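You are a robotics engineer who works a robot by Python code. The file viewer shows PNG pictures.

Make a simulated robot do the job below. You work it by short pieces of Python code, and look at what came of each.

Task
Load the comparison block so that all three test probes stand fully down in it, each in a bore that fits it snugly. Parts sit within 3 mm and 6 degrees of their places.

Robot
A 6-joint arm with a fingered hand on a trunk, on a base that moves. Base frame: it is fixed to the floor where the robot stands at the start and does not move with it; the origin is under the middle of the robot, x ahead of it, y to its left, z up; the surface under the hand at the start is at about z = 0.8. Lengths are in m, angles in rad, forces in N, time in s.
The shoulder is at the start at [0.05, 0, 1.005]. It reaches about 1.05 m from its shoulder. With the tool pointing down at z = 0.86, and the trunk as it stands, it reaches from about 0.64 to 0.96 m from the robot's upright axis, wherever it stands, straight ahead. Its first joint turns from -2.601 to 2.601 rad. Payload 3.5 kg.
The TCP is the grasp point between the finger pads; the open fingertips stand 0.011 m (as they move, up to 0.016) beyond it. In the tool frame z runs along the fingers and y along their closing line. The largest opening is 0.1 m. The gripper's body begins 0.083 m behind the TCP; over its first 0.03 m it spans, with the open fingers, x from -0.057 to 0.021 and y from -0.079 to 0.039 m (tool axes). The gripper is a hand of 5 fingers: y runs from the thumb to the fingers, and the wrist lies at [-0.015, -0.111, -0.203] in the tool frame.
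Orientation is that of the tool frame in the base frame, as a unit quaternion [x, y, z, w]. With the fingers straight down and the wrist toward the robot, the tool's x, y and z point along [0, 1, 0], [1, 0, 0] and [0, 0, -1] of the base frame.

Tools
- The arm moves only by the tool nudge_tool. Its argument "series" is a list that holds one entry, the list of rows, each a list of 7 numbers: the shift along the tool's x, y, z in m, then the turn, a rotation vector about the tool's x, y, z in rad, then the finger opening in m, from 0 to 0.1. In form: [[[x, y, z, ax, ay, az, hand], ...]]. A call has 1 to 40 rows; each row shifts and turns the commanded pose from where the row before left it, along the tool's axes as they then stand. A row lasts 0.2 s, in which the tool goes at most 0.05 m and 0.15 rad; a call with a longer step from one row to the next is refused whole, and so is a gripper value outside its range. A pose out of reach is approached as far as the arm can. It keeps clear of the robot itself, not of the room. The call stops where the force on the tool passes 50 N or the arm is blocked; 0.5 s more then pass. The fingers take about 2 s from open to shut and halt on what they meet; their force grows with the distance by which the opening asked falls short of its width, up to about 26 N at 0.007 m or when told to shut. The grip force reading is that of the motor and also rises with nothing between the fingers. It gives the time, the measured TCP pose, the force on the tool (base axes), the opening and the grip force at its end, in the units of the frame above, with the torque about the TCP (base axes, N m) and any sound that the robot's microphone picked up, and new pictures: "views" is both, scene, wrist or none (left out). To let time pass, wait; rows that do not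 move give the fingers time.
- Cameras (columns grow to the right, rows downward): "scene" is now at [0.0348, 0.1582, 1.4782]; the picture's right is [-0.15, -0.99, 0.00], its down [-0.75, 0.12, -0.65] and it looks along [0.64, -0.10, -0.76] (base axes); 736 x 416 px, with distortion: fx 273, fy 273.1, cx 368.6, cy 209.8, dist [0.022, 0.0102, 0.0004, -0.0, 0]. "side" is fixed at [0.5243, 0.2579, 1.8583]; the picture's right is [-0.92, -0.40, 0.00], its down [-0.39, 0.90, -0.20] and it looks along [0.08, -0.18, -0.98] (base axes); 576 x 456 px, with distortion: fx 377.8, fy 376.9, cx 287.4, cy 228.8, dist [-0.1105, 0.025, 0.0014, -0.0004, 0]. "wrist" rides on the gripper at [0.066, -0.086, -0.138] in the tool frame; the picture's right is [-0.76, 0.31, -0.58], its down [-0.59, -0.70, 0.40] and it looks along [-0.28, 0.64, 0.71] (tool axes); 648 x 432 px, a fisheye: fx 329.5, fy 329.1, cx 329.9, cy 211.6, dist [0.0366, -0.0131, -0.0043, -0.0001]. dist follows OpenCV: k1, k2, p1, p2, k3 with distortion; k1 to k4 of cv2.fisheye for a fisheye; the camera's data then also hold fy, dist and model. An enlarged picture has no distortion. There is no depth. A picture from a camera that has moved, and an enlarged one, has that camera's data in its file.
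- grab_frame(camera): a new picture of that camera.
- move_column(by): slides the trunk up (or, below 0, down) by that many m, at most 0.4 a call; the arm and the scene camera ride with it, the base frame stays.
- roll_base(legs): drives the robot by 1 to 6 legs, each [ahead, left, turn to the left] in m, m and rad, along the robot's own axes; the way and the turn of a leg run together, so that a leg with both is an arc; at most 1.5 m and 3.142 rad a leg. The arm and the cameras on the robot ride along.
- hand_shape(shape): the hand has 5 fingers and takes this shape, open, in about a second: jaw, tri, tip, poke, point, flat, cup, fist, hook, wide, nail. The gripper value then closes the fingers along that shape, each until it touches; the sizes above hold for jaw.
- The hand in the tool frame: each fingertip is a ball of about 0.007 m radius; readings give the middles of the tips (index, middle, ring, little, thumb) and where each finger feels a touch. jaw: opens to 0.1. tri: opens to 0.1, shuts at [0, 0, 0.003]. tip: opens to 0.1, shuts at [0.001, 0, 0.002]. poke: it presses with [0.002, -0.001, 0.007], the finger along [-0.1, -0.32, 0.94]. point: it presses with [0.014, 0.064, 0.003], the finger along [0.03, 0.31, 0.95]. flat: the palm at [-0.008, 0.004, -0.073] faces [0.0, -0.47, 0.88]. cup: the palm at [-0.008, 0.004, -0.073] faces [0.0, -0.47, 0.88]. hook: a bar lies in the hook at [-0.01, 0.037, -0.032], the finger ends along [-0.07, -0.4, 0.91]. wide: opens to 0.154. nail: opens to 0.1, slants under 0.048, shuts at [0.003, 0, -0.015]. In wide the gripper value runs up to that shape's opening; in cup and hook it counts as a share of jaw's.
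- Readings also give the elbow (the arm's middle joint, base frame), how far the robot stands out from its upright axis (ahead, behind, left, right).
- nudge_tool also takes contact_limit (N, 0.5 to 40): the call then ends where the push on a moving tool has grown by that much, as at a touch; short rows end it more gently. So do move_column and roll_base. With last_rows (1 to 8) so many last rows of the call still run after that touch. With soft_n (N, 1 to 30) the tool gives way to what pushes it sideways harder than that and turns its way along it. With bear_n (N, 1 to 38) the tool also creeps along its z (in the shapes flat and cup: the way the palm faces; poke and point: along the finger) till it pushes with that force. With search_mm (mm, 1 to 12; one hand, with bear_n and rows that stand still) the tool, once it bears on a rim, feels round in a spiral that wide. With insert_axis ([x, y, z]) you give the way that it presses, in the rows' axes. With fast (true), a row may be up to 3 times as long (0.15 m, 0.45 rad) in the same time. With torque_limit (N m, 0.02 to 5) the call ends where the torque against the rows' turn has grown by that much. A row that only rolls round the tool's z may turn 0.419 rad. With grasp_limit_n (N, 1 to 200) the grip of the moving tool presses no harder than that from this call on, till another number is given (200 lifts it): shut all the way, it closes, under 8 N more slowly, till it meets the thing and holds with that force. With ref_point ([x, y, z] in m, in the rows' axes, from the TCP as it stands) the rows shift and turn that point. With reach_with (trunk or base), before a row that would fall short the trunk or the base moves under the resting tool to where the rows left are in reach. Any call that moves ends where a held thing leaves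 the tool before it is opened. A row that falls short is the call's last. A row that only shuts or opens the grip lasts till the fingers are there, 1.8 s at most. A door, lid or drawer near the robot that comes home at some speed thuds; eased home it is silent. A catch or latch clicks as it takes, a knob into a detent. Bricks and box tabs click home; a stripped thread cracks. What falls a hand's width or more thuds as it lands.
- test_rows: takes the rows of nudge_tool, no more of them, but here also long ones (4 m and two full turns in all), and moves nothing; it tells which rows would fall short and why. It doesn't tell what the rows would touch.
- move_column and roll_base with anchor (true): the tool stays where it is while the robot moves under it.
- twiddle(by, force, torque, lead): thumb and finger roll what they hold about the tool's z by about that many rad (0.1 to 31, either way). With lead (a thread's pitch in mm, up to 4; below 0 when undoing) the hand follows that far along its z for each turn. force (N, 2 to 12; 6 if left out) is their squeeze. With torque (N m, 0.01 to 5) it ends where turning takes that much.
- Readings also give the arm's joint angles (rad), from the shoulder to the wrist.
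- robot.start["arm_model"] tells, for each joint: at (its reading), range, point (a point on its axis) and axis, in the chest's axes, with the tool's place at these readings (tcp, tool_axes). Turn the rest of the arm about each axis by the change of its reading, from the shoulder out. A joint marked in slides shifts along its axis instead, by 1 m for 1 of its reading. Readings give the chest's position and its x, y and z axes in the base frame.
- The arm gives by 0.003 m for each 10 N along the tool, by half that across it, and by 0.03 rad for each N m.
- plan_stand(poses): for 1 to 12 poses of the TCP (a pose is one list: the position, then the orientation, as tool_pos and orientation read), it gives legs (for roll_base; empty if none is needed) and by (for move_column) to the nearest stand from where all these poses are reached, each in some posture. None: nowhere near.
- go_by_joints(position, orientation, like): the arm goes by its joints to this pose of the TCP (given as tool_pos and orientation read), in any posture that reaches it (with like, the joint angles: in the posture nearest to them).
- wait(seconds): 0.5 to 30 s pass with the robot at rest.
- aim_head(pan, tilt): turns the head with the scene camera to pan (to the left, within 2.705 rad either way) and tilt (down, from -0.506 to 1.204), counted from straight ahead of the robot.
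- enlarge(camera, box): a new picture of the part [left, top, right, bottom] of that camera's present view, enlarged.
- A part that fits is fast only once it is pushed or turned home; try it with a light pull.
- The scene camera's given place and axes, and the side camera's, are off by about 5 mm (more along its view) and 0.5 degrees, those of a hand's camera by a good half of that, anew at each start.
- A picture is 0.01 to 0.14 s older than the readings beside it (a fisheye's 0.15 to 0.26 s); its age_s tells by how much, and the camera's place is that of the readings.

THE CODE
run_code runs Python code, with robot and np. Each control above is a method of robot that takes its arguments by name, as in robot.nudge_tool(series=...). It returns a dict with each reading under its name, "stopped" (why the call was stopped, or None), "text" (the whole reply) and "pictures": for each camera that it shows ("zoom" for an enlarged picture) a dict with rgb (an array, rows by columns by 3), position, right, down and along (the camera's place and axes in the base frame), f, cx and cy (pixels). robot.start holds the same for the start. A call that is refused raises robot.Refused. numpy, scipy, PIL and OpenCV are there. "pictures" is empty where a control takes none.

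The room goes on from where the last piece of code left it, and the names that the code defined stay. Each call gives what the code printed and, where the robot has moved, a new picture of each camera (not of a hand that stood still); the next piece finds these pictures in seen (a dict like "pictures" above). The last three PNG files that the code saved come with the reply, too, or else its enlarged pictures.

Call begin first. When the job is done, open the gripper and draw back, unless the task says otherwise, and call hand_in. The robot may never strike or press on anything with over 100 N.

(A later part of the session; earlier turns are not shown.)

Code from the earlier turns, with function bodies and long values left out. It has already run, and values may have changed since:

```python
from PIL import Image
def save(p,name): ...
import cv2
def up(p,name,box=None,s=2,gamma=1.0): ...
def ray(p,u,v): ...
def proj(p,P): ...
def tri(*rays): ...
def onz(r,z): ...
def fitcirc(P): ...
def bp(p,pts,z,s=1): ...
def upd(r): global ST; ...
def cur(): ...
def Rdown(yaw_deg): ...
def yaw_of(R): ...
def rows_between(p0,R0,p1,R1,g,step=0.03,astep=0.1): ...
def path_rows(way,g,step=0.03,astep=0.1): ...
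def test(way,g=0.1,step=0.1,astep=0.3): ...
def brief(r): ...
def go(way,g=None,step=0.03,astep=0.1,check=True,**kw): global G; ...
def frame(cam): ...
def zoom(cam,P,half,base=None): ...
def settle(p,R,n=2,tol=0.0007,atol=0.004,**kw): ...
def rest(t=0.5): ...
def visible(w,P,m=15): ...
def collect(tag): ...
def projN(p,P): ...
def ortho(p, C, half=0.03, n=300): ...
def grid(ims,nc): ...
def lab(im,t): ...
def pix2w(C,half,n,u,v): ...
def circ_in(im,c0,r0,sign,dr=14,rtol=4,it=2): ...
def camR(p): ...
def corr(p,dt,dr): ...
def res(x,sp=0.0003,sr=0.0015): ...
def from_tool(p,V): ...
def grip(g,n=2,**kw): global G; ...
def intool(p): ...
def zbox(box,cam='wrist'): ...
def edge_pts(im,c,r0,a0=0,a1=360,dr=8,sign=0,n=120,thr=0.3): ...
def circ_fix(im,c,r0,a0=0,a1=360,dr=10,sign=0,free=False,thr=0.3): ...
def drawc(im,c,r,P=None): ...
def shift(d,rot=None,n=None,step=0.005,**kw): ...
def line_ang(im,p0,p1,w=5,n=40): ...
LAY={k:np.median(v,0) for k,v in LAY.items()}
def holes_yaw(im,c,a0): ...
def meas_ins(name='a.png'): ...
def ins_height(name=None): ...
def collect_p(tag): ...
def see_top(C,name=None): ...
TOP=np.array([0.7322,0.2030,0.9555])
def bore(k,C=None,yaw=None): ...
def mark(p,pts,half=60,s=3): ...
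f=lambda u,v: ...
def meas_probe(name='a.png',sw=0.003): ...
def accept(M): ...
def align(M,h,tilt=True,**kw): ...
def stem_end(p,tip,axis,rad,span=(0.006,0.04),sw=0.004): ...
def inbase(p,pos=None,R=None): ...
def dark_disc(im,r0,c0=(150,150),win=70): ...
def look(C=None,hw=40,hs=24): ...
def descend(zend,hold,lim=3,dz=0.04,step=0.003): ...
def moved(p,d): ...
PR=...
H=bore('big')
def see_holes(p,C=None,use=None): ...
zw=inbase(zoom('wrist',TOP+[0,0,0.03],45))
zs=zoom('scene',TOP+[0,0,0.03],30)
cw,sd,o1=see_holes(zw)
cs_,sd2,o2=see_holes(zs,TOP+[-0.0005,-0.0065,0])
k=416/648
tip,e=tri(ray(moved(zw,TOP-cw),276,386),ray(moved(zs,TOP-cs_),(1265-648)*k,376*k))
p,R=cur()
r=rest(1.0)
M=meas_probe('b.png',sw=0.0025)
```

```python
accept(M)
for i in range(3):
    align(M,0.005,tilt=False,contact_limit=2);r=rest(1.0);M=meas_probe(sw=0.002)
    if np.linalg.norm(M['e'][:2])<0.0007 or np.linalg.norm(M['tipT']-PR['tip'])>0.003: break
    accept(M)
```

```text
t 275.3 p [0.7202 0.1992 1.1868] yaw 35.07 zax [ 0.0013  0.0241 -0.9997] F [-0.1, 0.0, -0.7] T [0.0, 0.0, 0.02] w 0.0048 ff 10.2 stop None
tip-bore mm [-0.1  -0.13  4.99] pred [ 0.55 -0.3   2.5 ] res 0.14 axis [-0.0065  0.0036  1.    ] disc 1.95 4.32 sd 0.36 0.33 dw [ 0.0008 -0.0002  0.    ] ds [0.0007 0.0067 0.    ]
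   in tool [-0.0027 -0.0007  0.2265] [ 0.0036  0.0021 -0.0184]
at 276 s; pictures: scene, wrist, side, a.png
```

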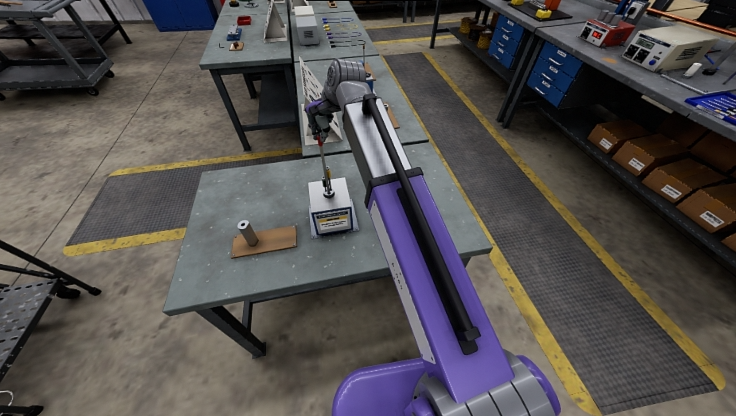

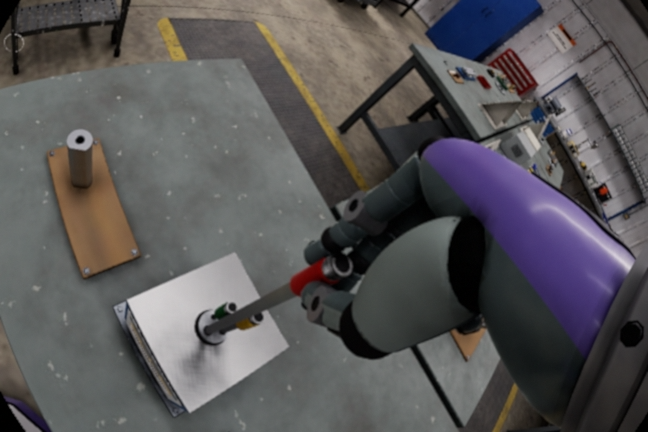

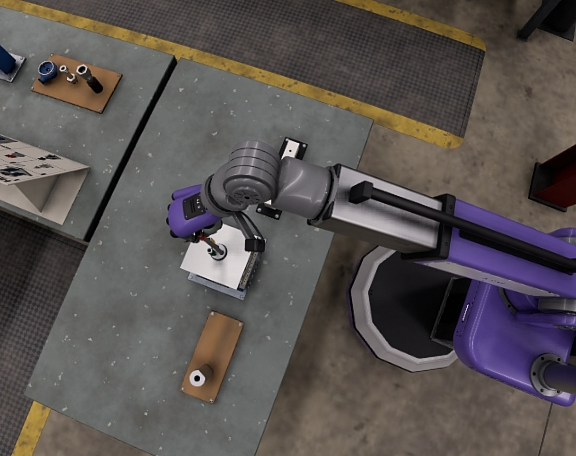

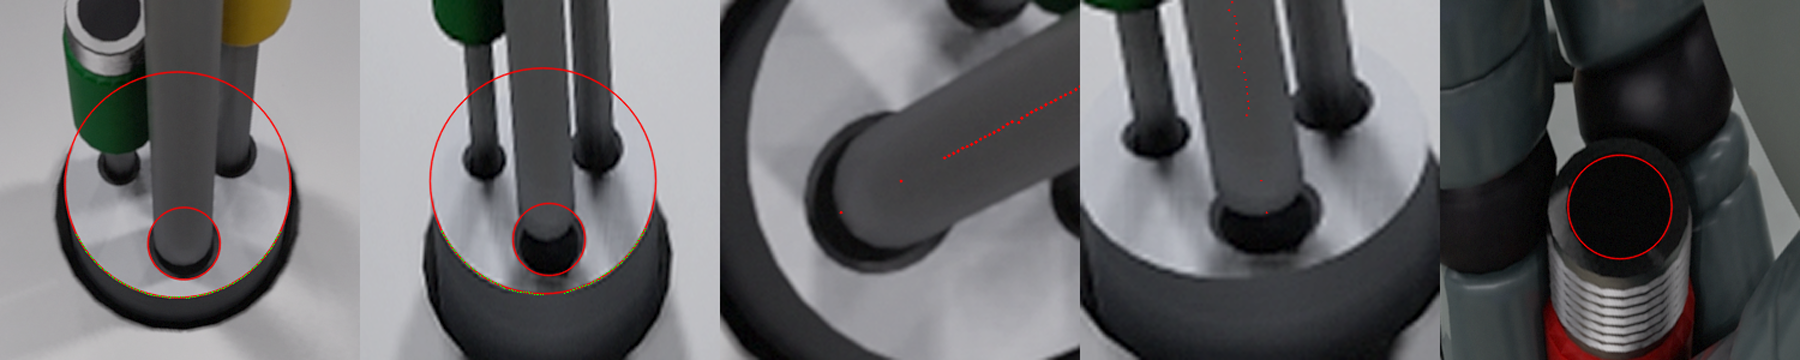

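```python
PR['tip']=np.array([-0.0028,-0.0005,0.2275])
r=shift([0,0,-0.016],step=0.0015,contact_limit=2);r=rest();print(r['text'].split('joint angles')[0]);look(TOP+[0,0,0.03],hw=40,hs=26)
```

```text
t 278.8 p [0.7204 0.2003 1.1724] yaw 35.07 zax [ 0.0013  0.0241 -0.9997] F [0.1, -0.5, -1.1] T [-0.04, -0.03, 0.04] w 0.0048 ff 10.0 stop None
clock: 279.3
tool_pos: [0.7204, 0.2003, 1.1727]
orientation: [0.461, 0.887, 0.011, -0.005]
ft_force: [-0.3, 0.8, -1.2]
mean force: [-0.06, 0.38, -1.09]
torque: [0.0, 0.01, 0.02]
gripper_width: 0.0048
finger_force: 9.8
shape: tri
fingertips: [[0.0099, 0.0116, 0.0036], [-0.0086, 0.0032, 0.0032], [-0.0235, -0.019, -0.0548], [-0.0311, -0.0172, -0.063], [0.0007, -0.0093, 0.0025]]
touch: [[0.0071, 0.0095, 0.0029], [-0.0041, 0.0053, 0.002], -, -, [0.0002, -0.004, 0.0028]]
at 279 s; pictures: scene, wrist, side, a.png
```

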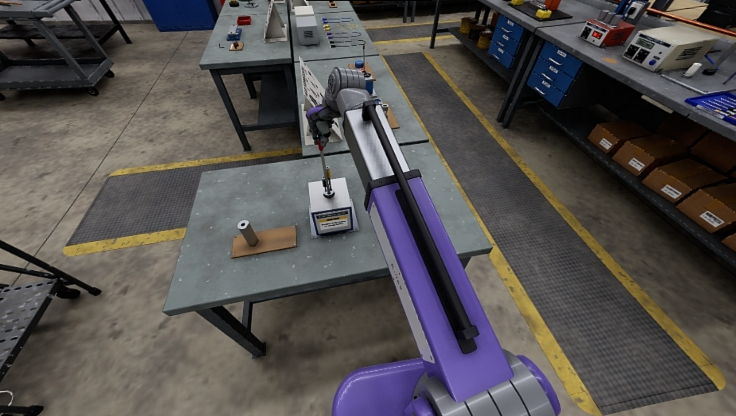

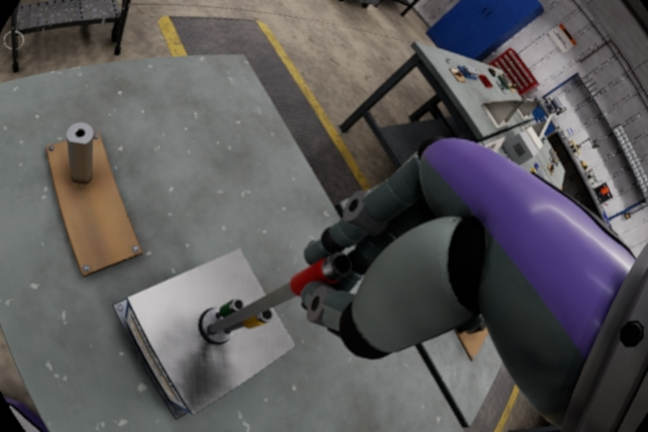

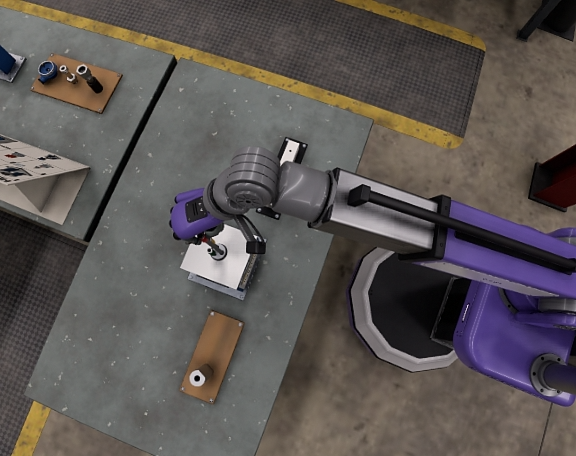

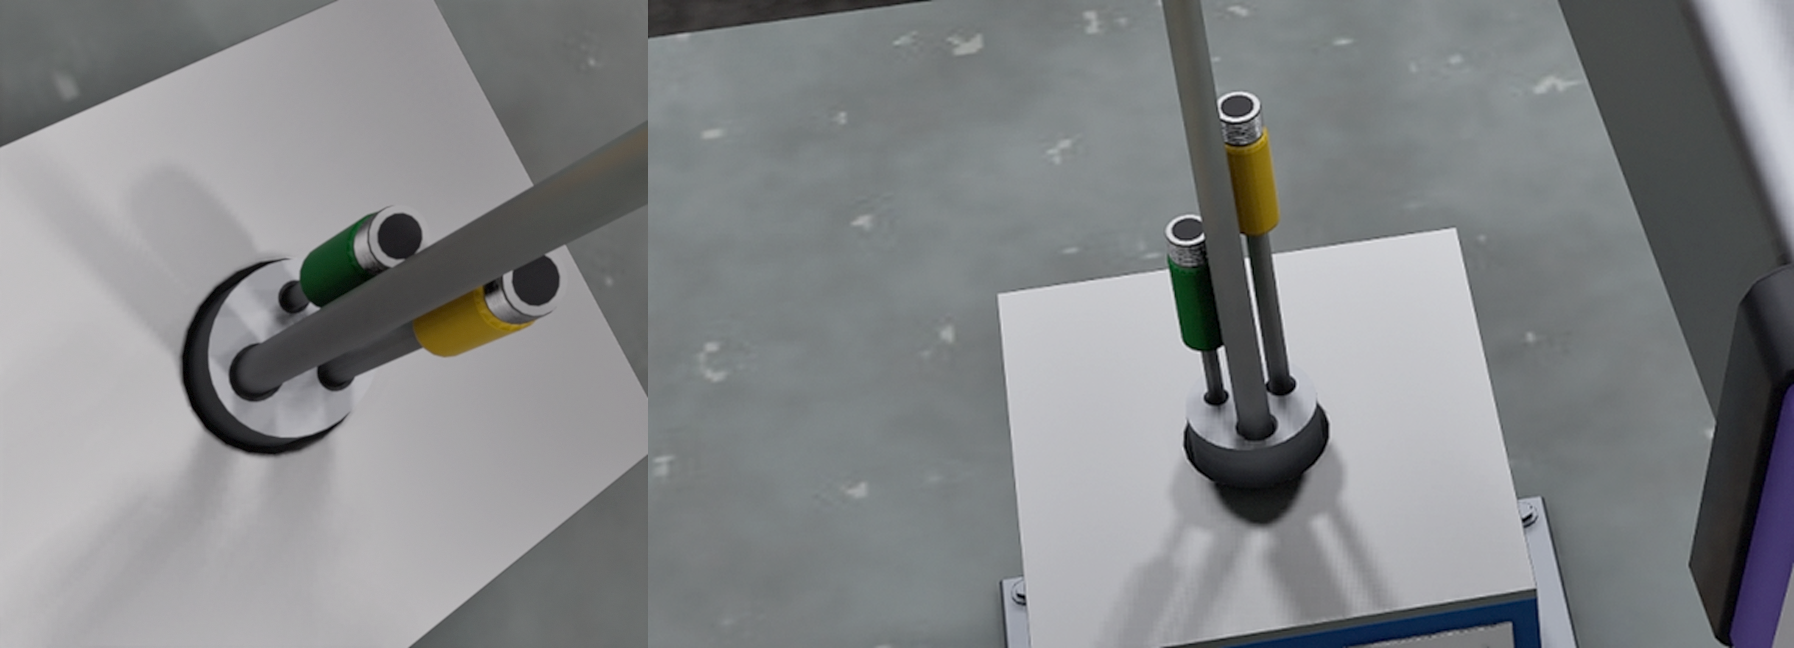

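```python
r=descend(1.077,np.array([0.0025,0.0028,0]));look(TOP+[0,0,0.07],hw=65,hs=36)
```

```text
t 282.5 p [0.7212 0.1966 1.1296] yaw 34.97 zax [-0.0005  0.025  -0.9997] F [0.4, -0.6, 0.0] T [0.06, -0.02, 0.02] w 0.0048 ff 10.2 stop None
t 285.8 p [0.7226 0.1995 1.0911] yaw 34.97 zax [ 0.0031  0.0232 -0.9997] F [-1.0, -0.6, -0.4] T [-0.01, -0.01, 0.01] w 0.0048 ff 10.5 stop None
t 287.3 p [0.7224 0.1993 1.0836] yaw 34.97 zax [ 0.0031  0.0232 -0.9997] F [-0.2, 0.7, -0.9] T [0.0, 0.02, -0.01] w 0.0054 ff 9.7 stop stopped in row 5: the force on the tool changed by as much as was asked; the commanded pose now lies on the row's line, as far along as the tool got
clock: 287.9
tool_pos: [0.7224, 0.1993, 1.0836]
orientation: [0.462, 0.887, 0.011, -0.004]
ft_force: [-0.3, -0.7, 0.0]
mean force: [-0.15, -0.09, -0.38]
torque: [-0.02, 0.01, -0.03]
gripper_width: 0.0054
finger_force: 9.7
shape: tri
fingertips: [[0.0099, 0.0116, 0.0036], [-0.0086, 0.0032, 0.0032], [-0.0235, -0.019, -0.0548], [-0.0311, -0.0172, -0.063], [0.0013, -0.0085, 0.0017]]
touch: [[0.007, 0.0089, 0.0036], [-0.0041, 0.005, 0.0021], -, -, [0.001, -0.0038, 0.0026]]

tip depth 0.09939390413355342
at 288 s; pictures: scene, wrist, side, a.png
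```

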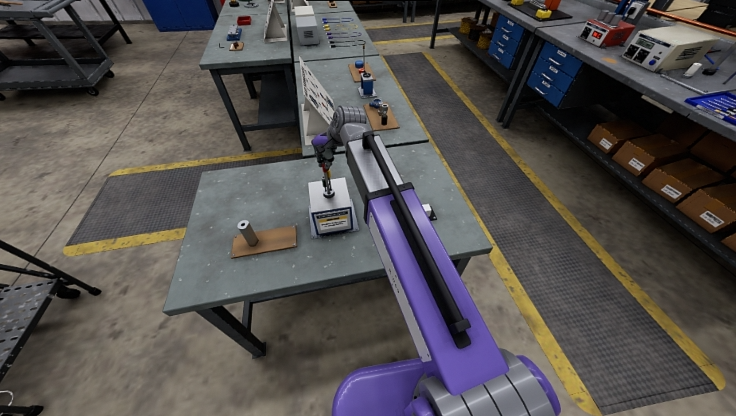

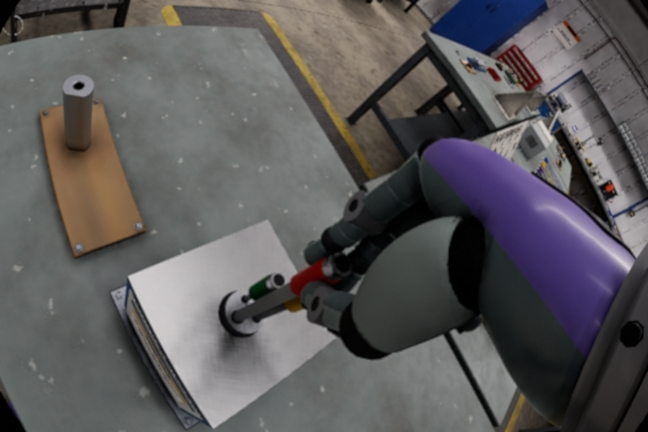

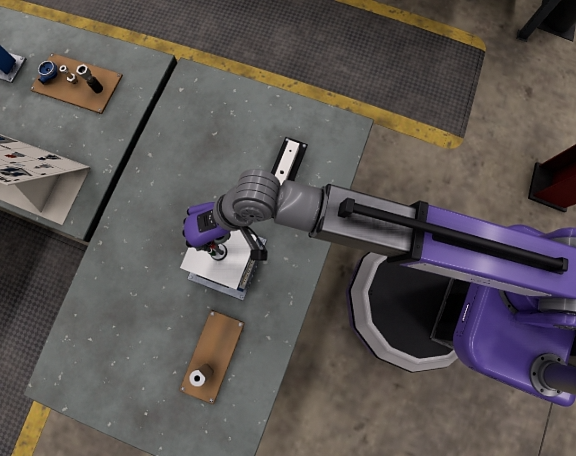

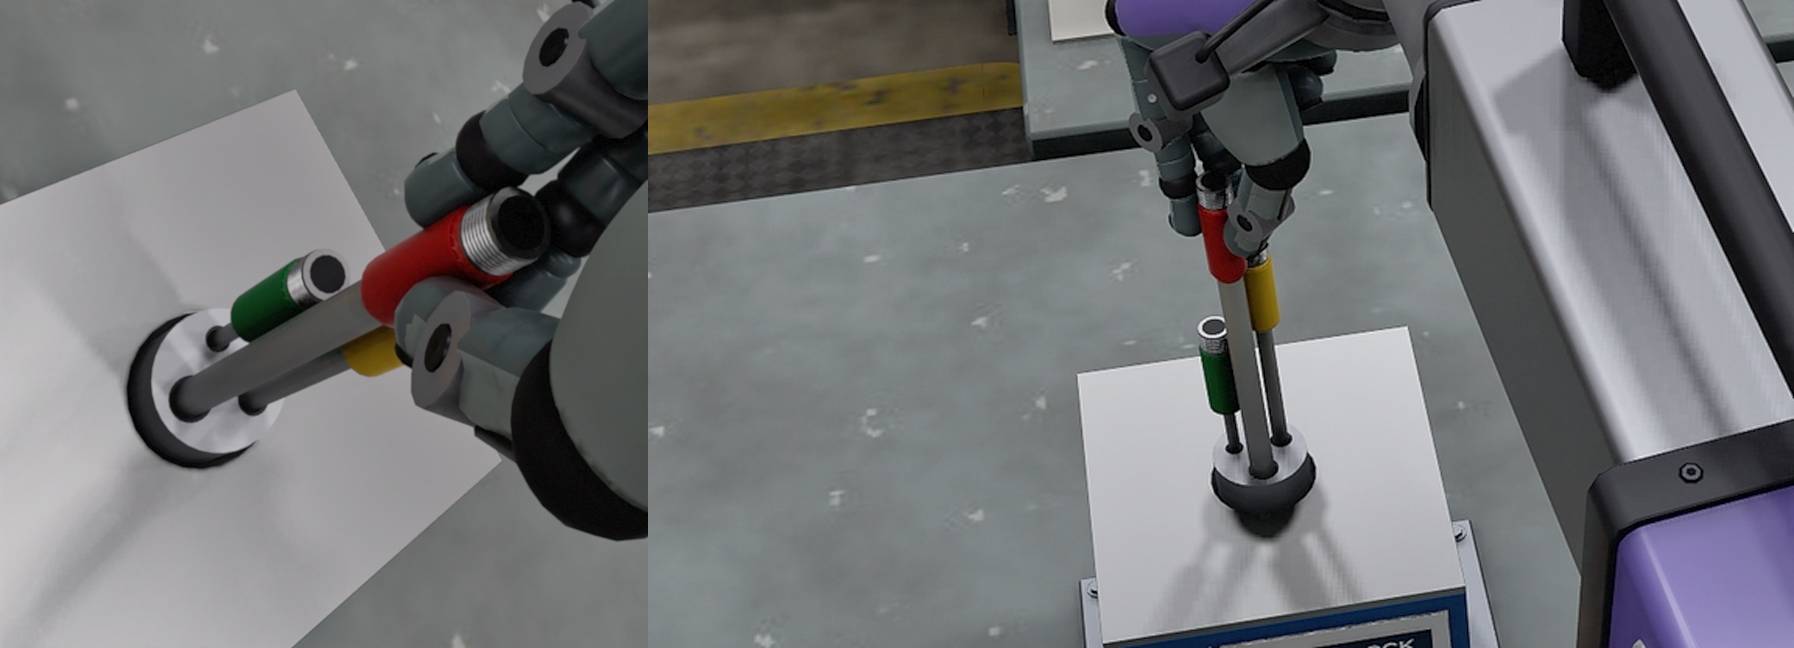

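```python
r=grip(0.02,n=2);r=grip(0.036,n=1);brief(r)
p,R=cur();go([(p+[0,0,0.06],R)],step=0.008,contact_limit=3)
go([([0.72,0.19,1.21],Rdown(35)),([0.72,0.02,1.21],Rdown(35))],step=0.02);r=grip(0.1,n=2);r=rest(1.0)
tops={'green':bore('small')+[0,0,0.065],'yellow':bore('mid')+[0,0,0.105],'red':bore('big')+[0,0,0.145]}
zw=inbase(zoom('wrist',TOP+[0,0,0.07],70));zs=zoom('scene',TOP+[0,0,0.06],30);zd=zoom('side',TOP+[0,0,0.06],36)
cs_,sd,o=see_holes(zs,TOP+[-0.0005,-0.0065,0]);zs2=moved(zs,TOP-cs_);ims=[o]
for k,T in tops.items():
    im=ortho(zs2,T,0.015,300);e,c,rad=dark_disc(im,44);q=pix2w(T,0.015,300,*c);d=q-zs2['position'];d/=np.linalg.norm(d)
    P,er=tri((zs2['position'],d),(T,np.array([0,0,1.])));print(k,'top above insert mm',round((P[2]-TOP[2])*1000,1),'side offset',round(er[0]*2000,1),e);ims.append(drawc(im,c,rad))
Image.fromarray(grid(ims,4)).save('c.png');up(zs,'a.png',s=1.5,gamma=0.75);up({'rgb':np.hstack([zw['rgb'],cv2.resize(zd['rgb'],(822,648))])},'b.png',s=1,gamma=0.75)
```

```text
t 290.6 p [0.7225 0.1994 1.0838] yaw 34.97 zax [ 0.0031  0.0232 -0.9997] F [0.2, 0.1, 0.0] T [-0.03, 0.0, 0.01] w 0.0356 ff 0.1 stop None
t 293.4 p [0.7215 0.1997 1.1436] yaw 34.97 zax [ 0.0031  0.0232 -0.9997] F [-0.1, 0.3, 0.1] T [0.04, 0.0, -0.01] w 0.0357 ff 0.0 stop None
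t 297.0 p [0.7219 0.019  1.2086] yaw 35.08 zax [-0.0017  0.0054 -1.    ] F [-0.5, 0.2, -0.4] T [0.01, 0.01, 0.01] w 0.0359 ff 0.0 stop None
green top above insert mm 65.2 side offset 0.3 0.8265715116082966
yellow top above insert mm 101.5 side offset 5.5 39.499828553829815
red top above insert mm 145.4 side offset 0.0 0.8129139833358296
at 300 s; pictures: scene, wrist, side, c.png, a.png, b.png
```

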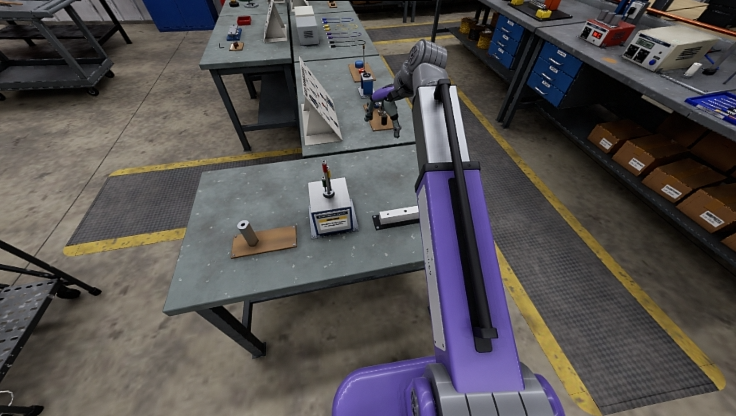

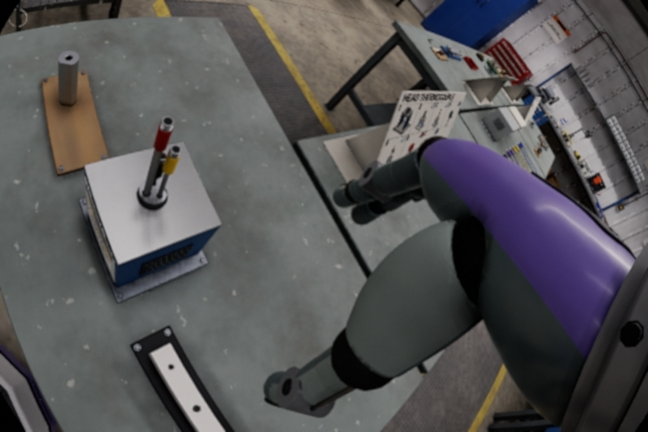

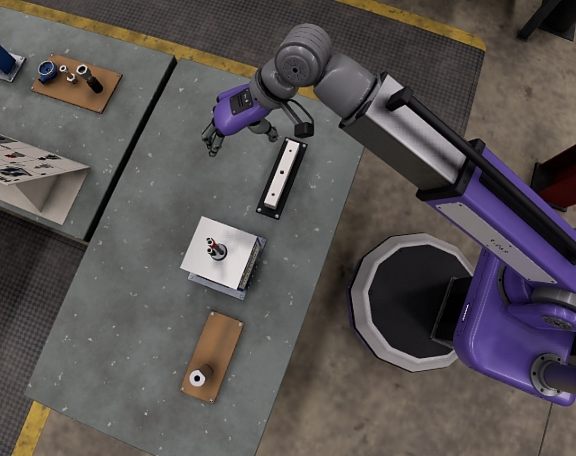

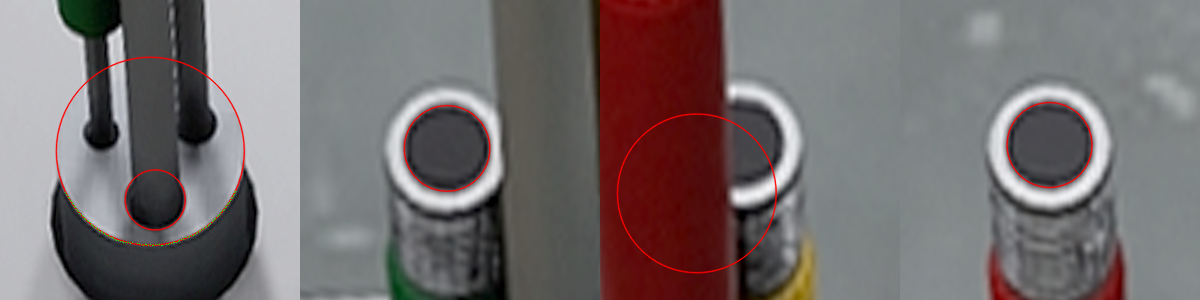

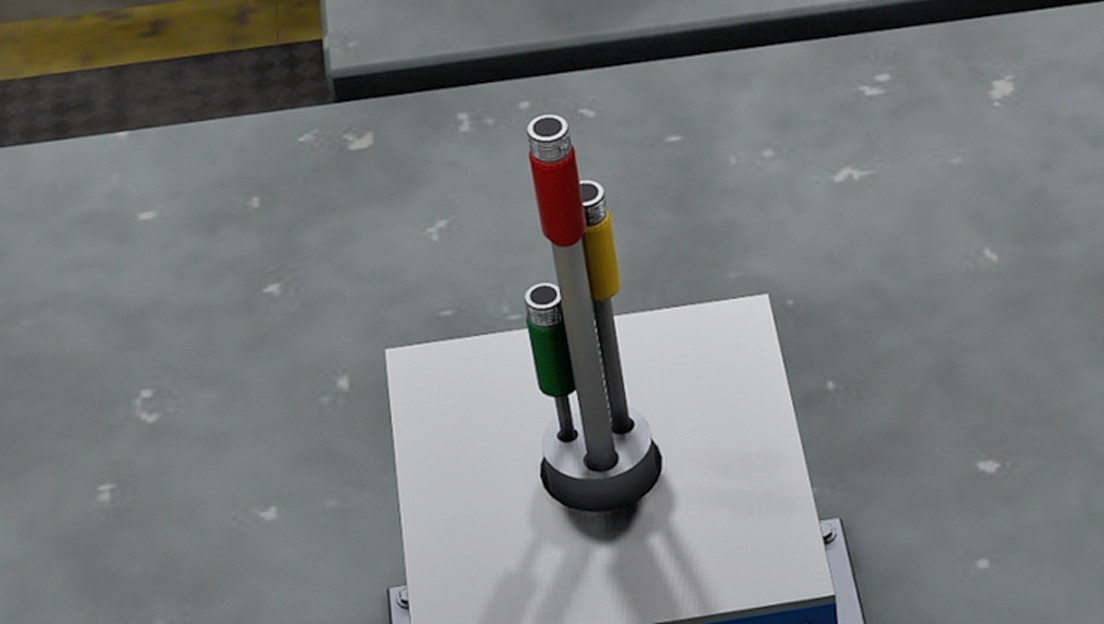

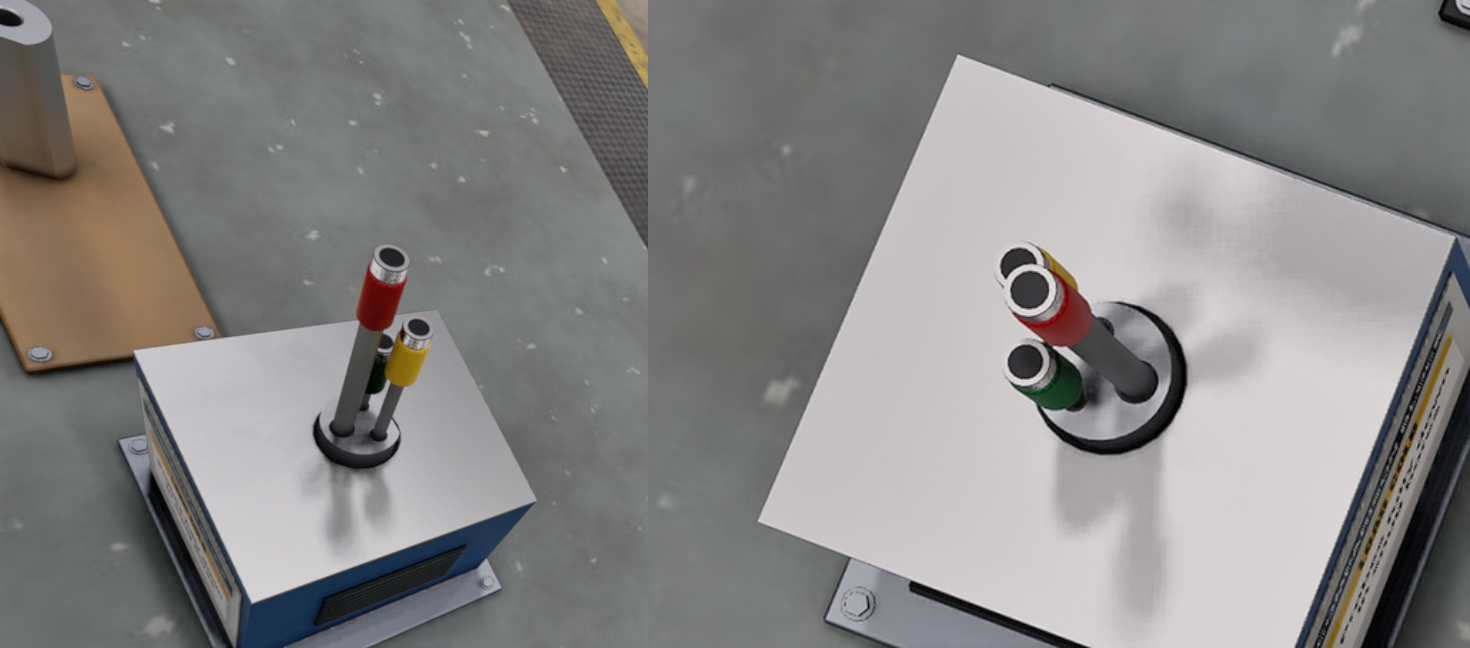

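Request:
hand_in()

```text
Handed in.
```

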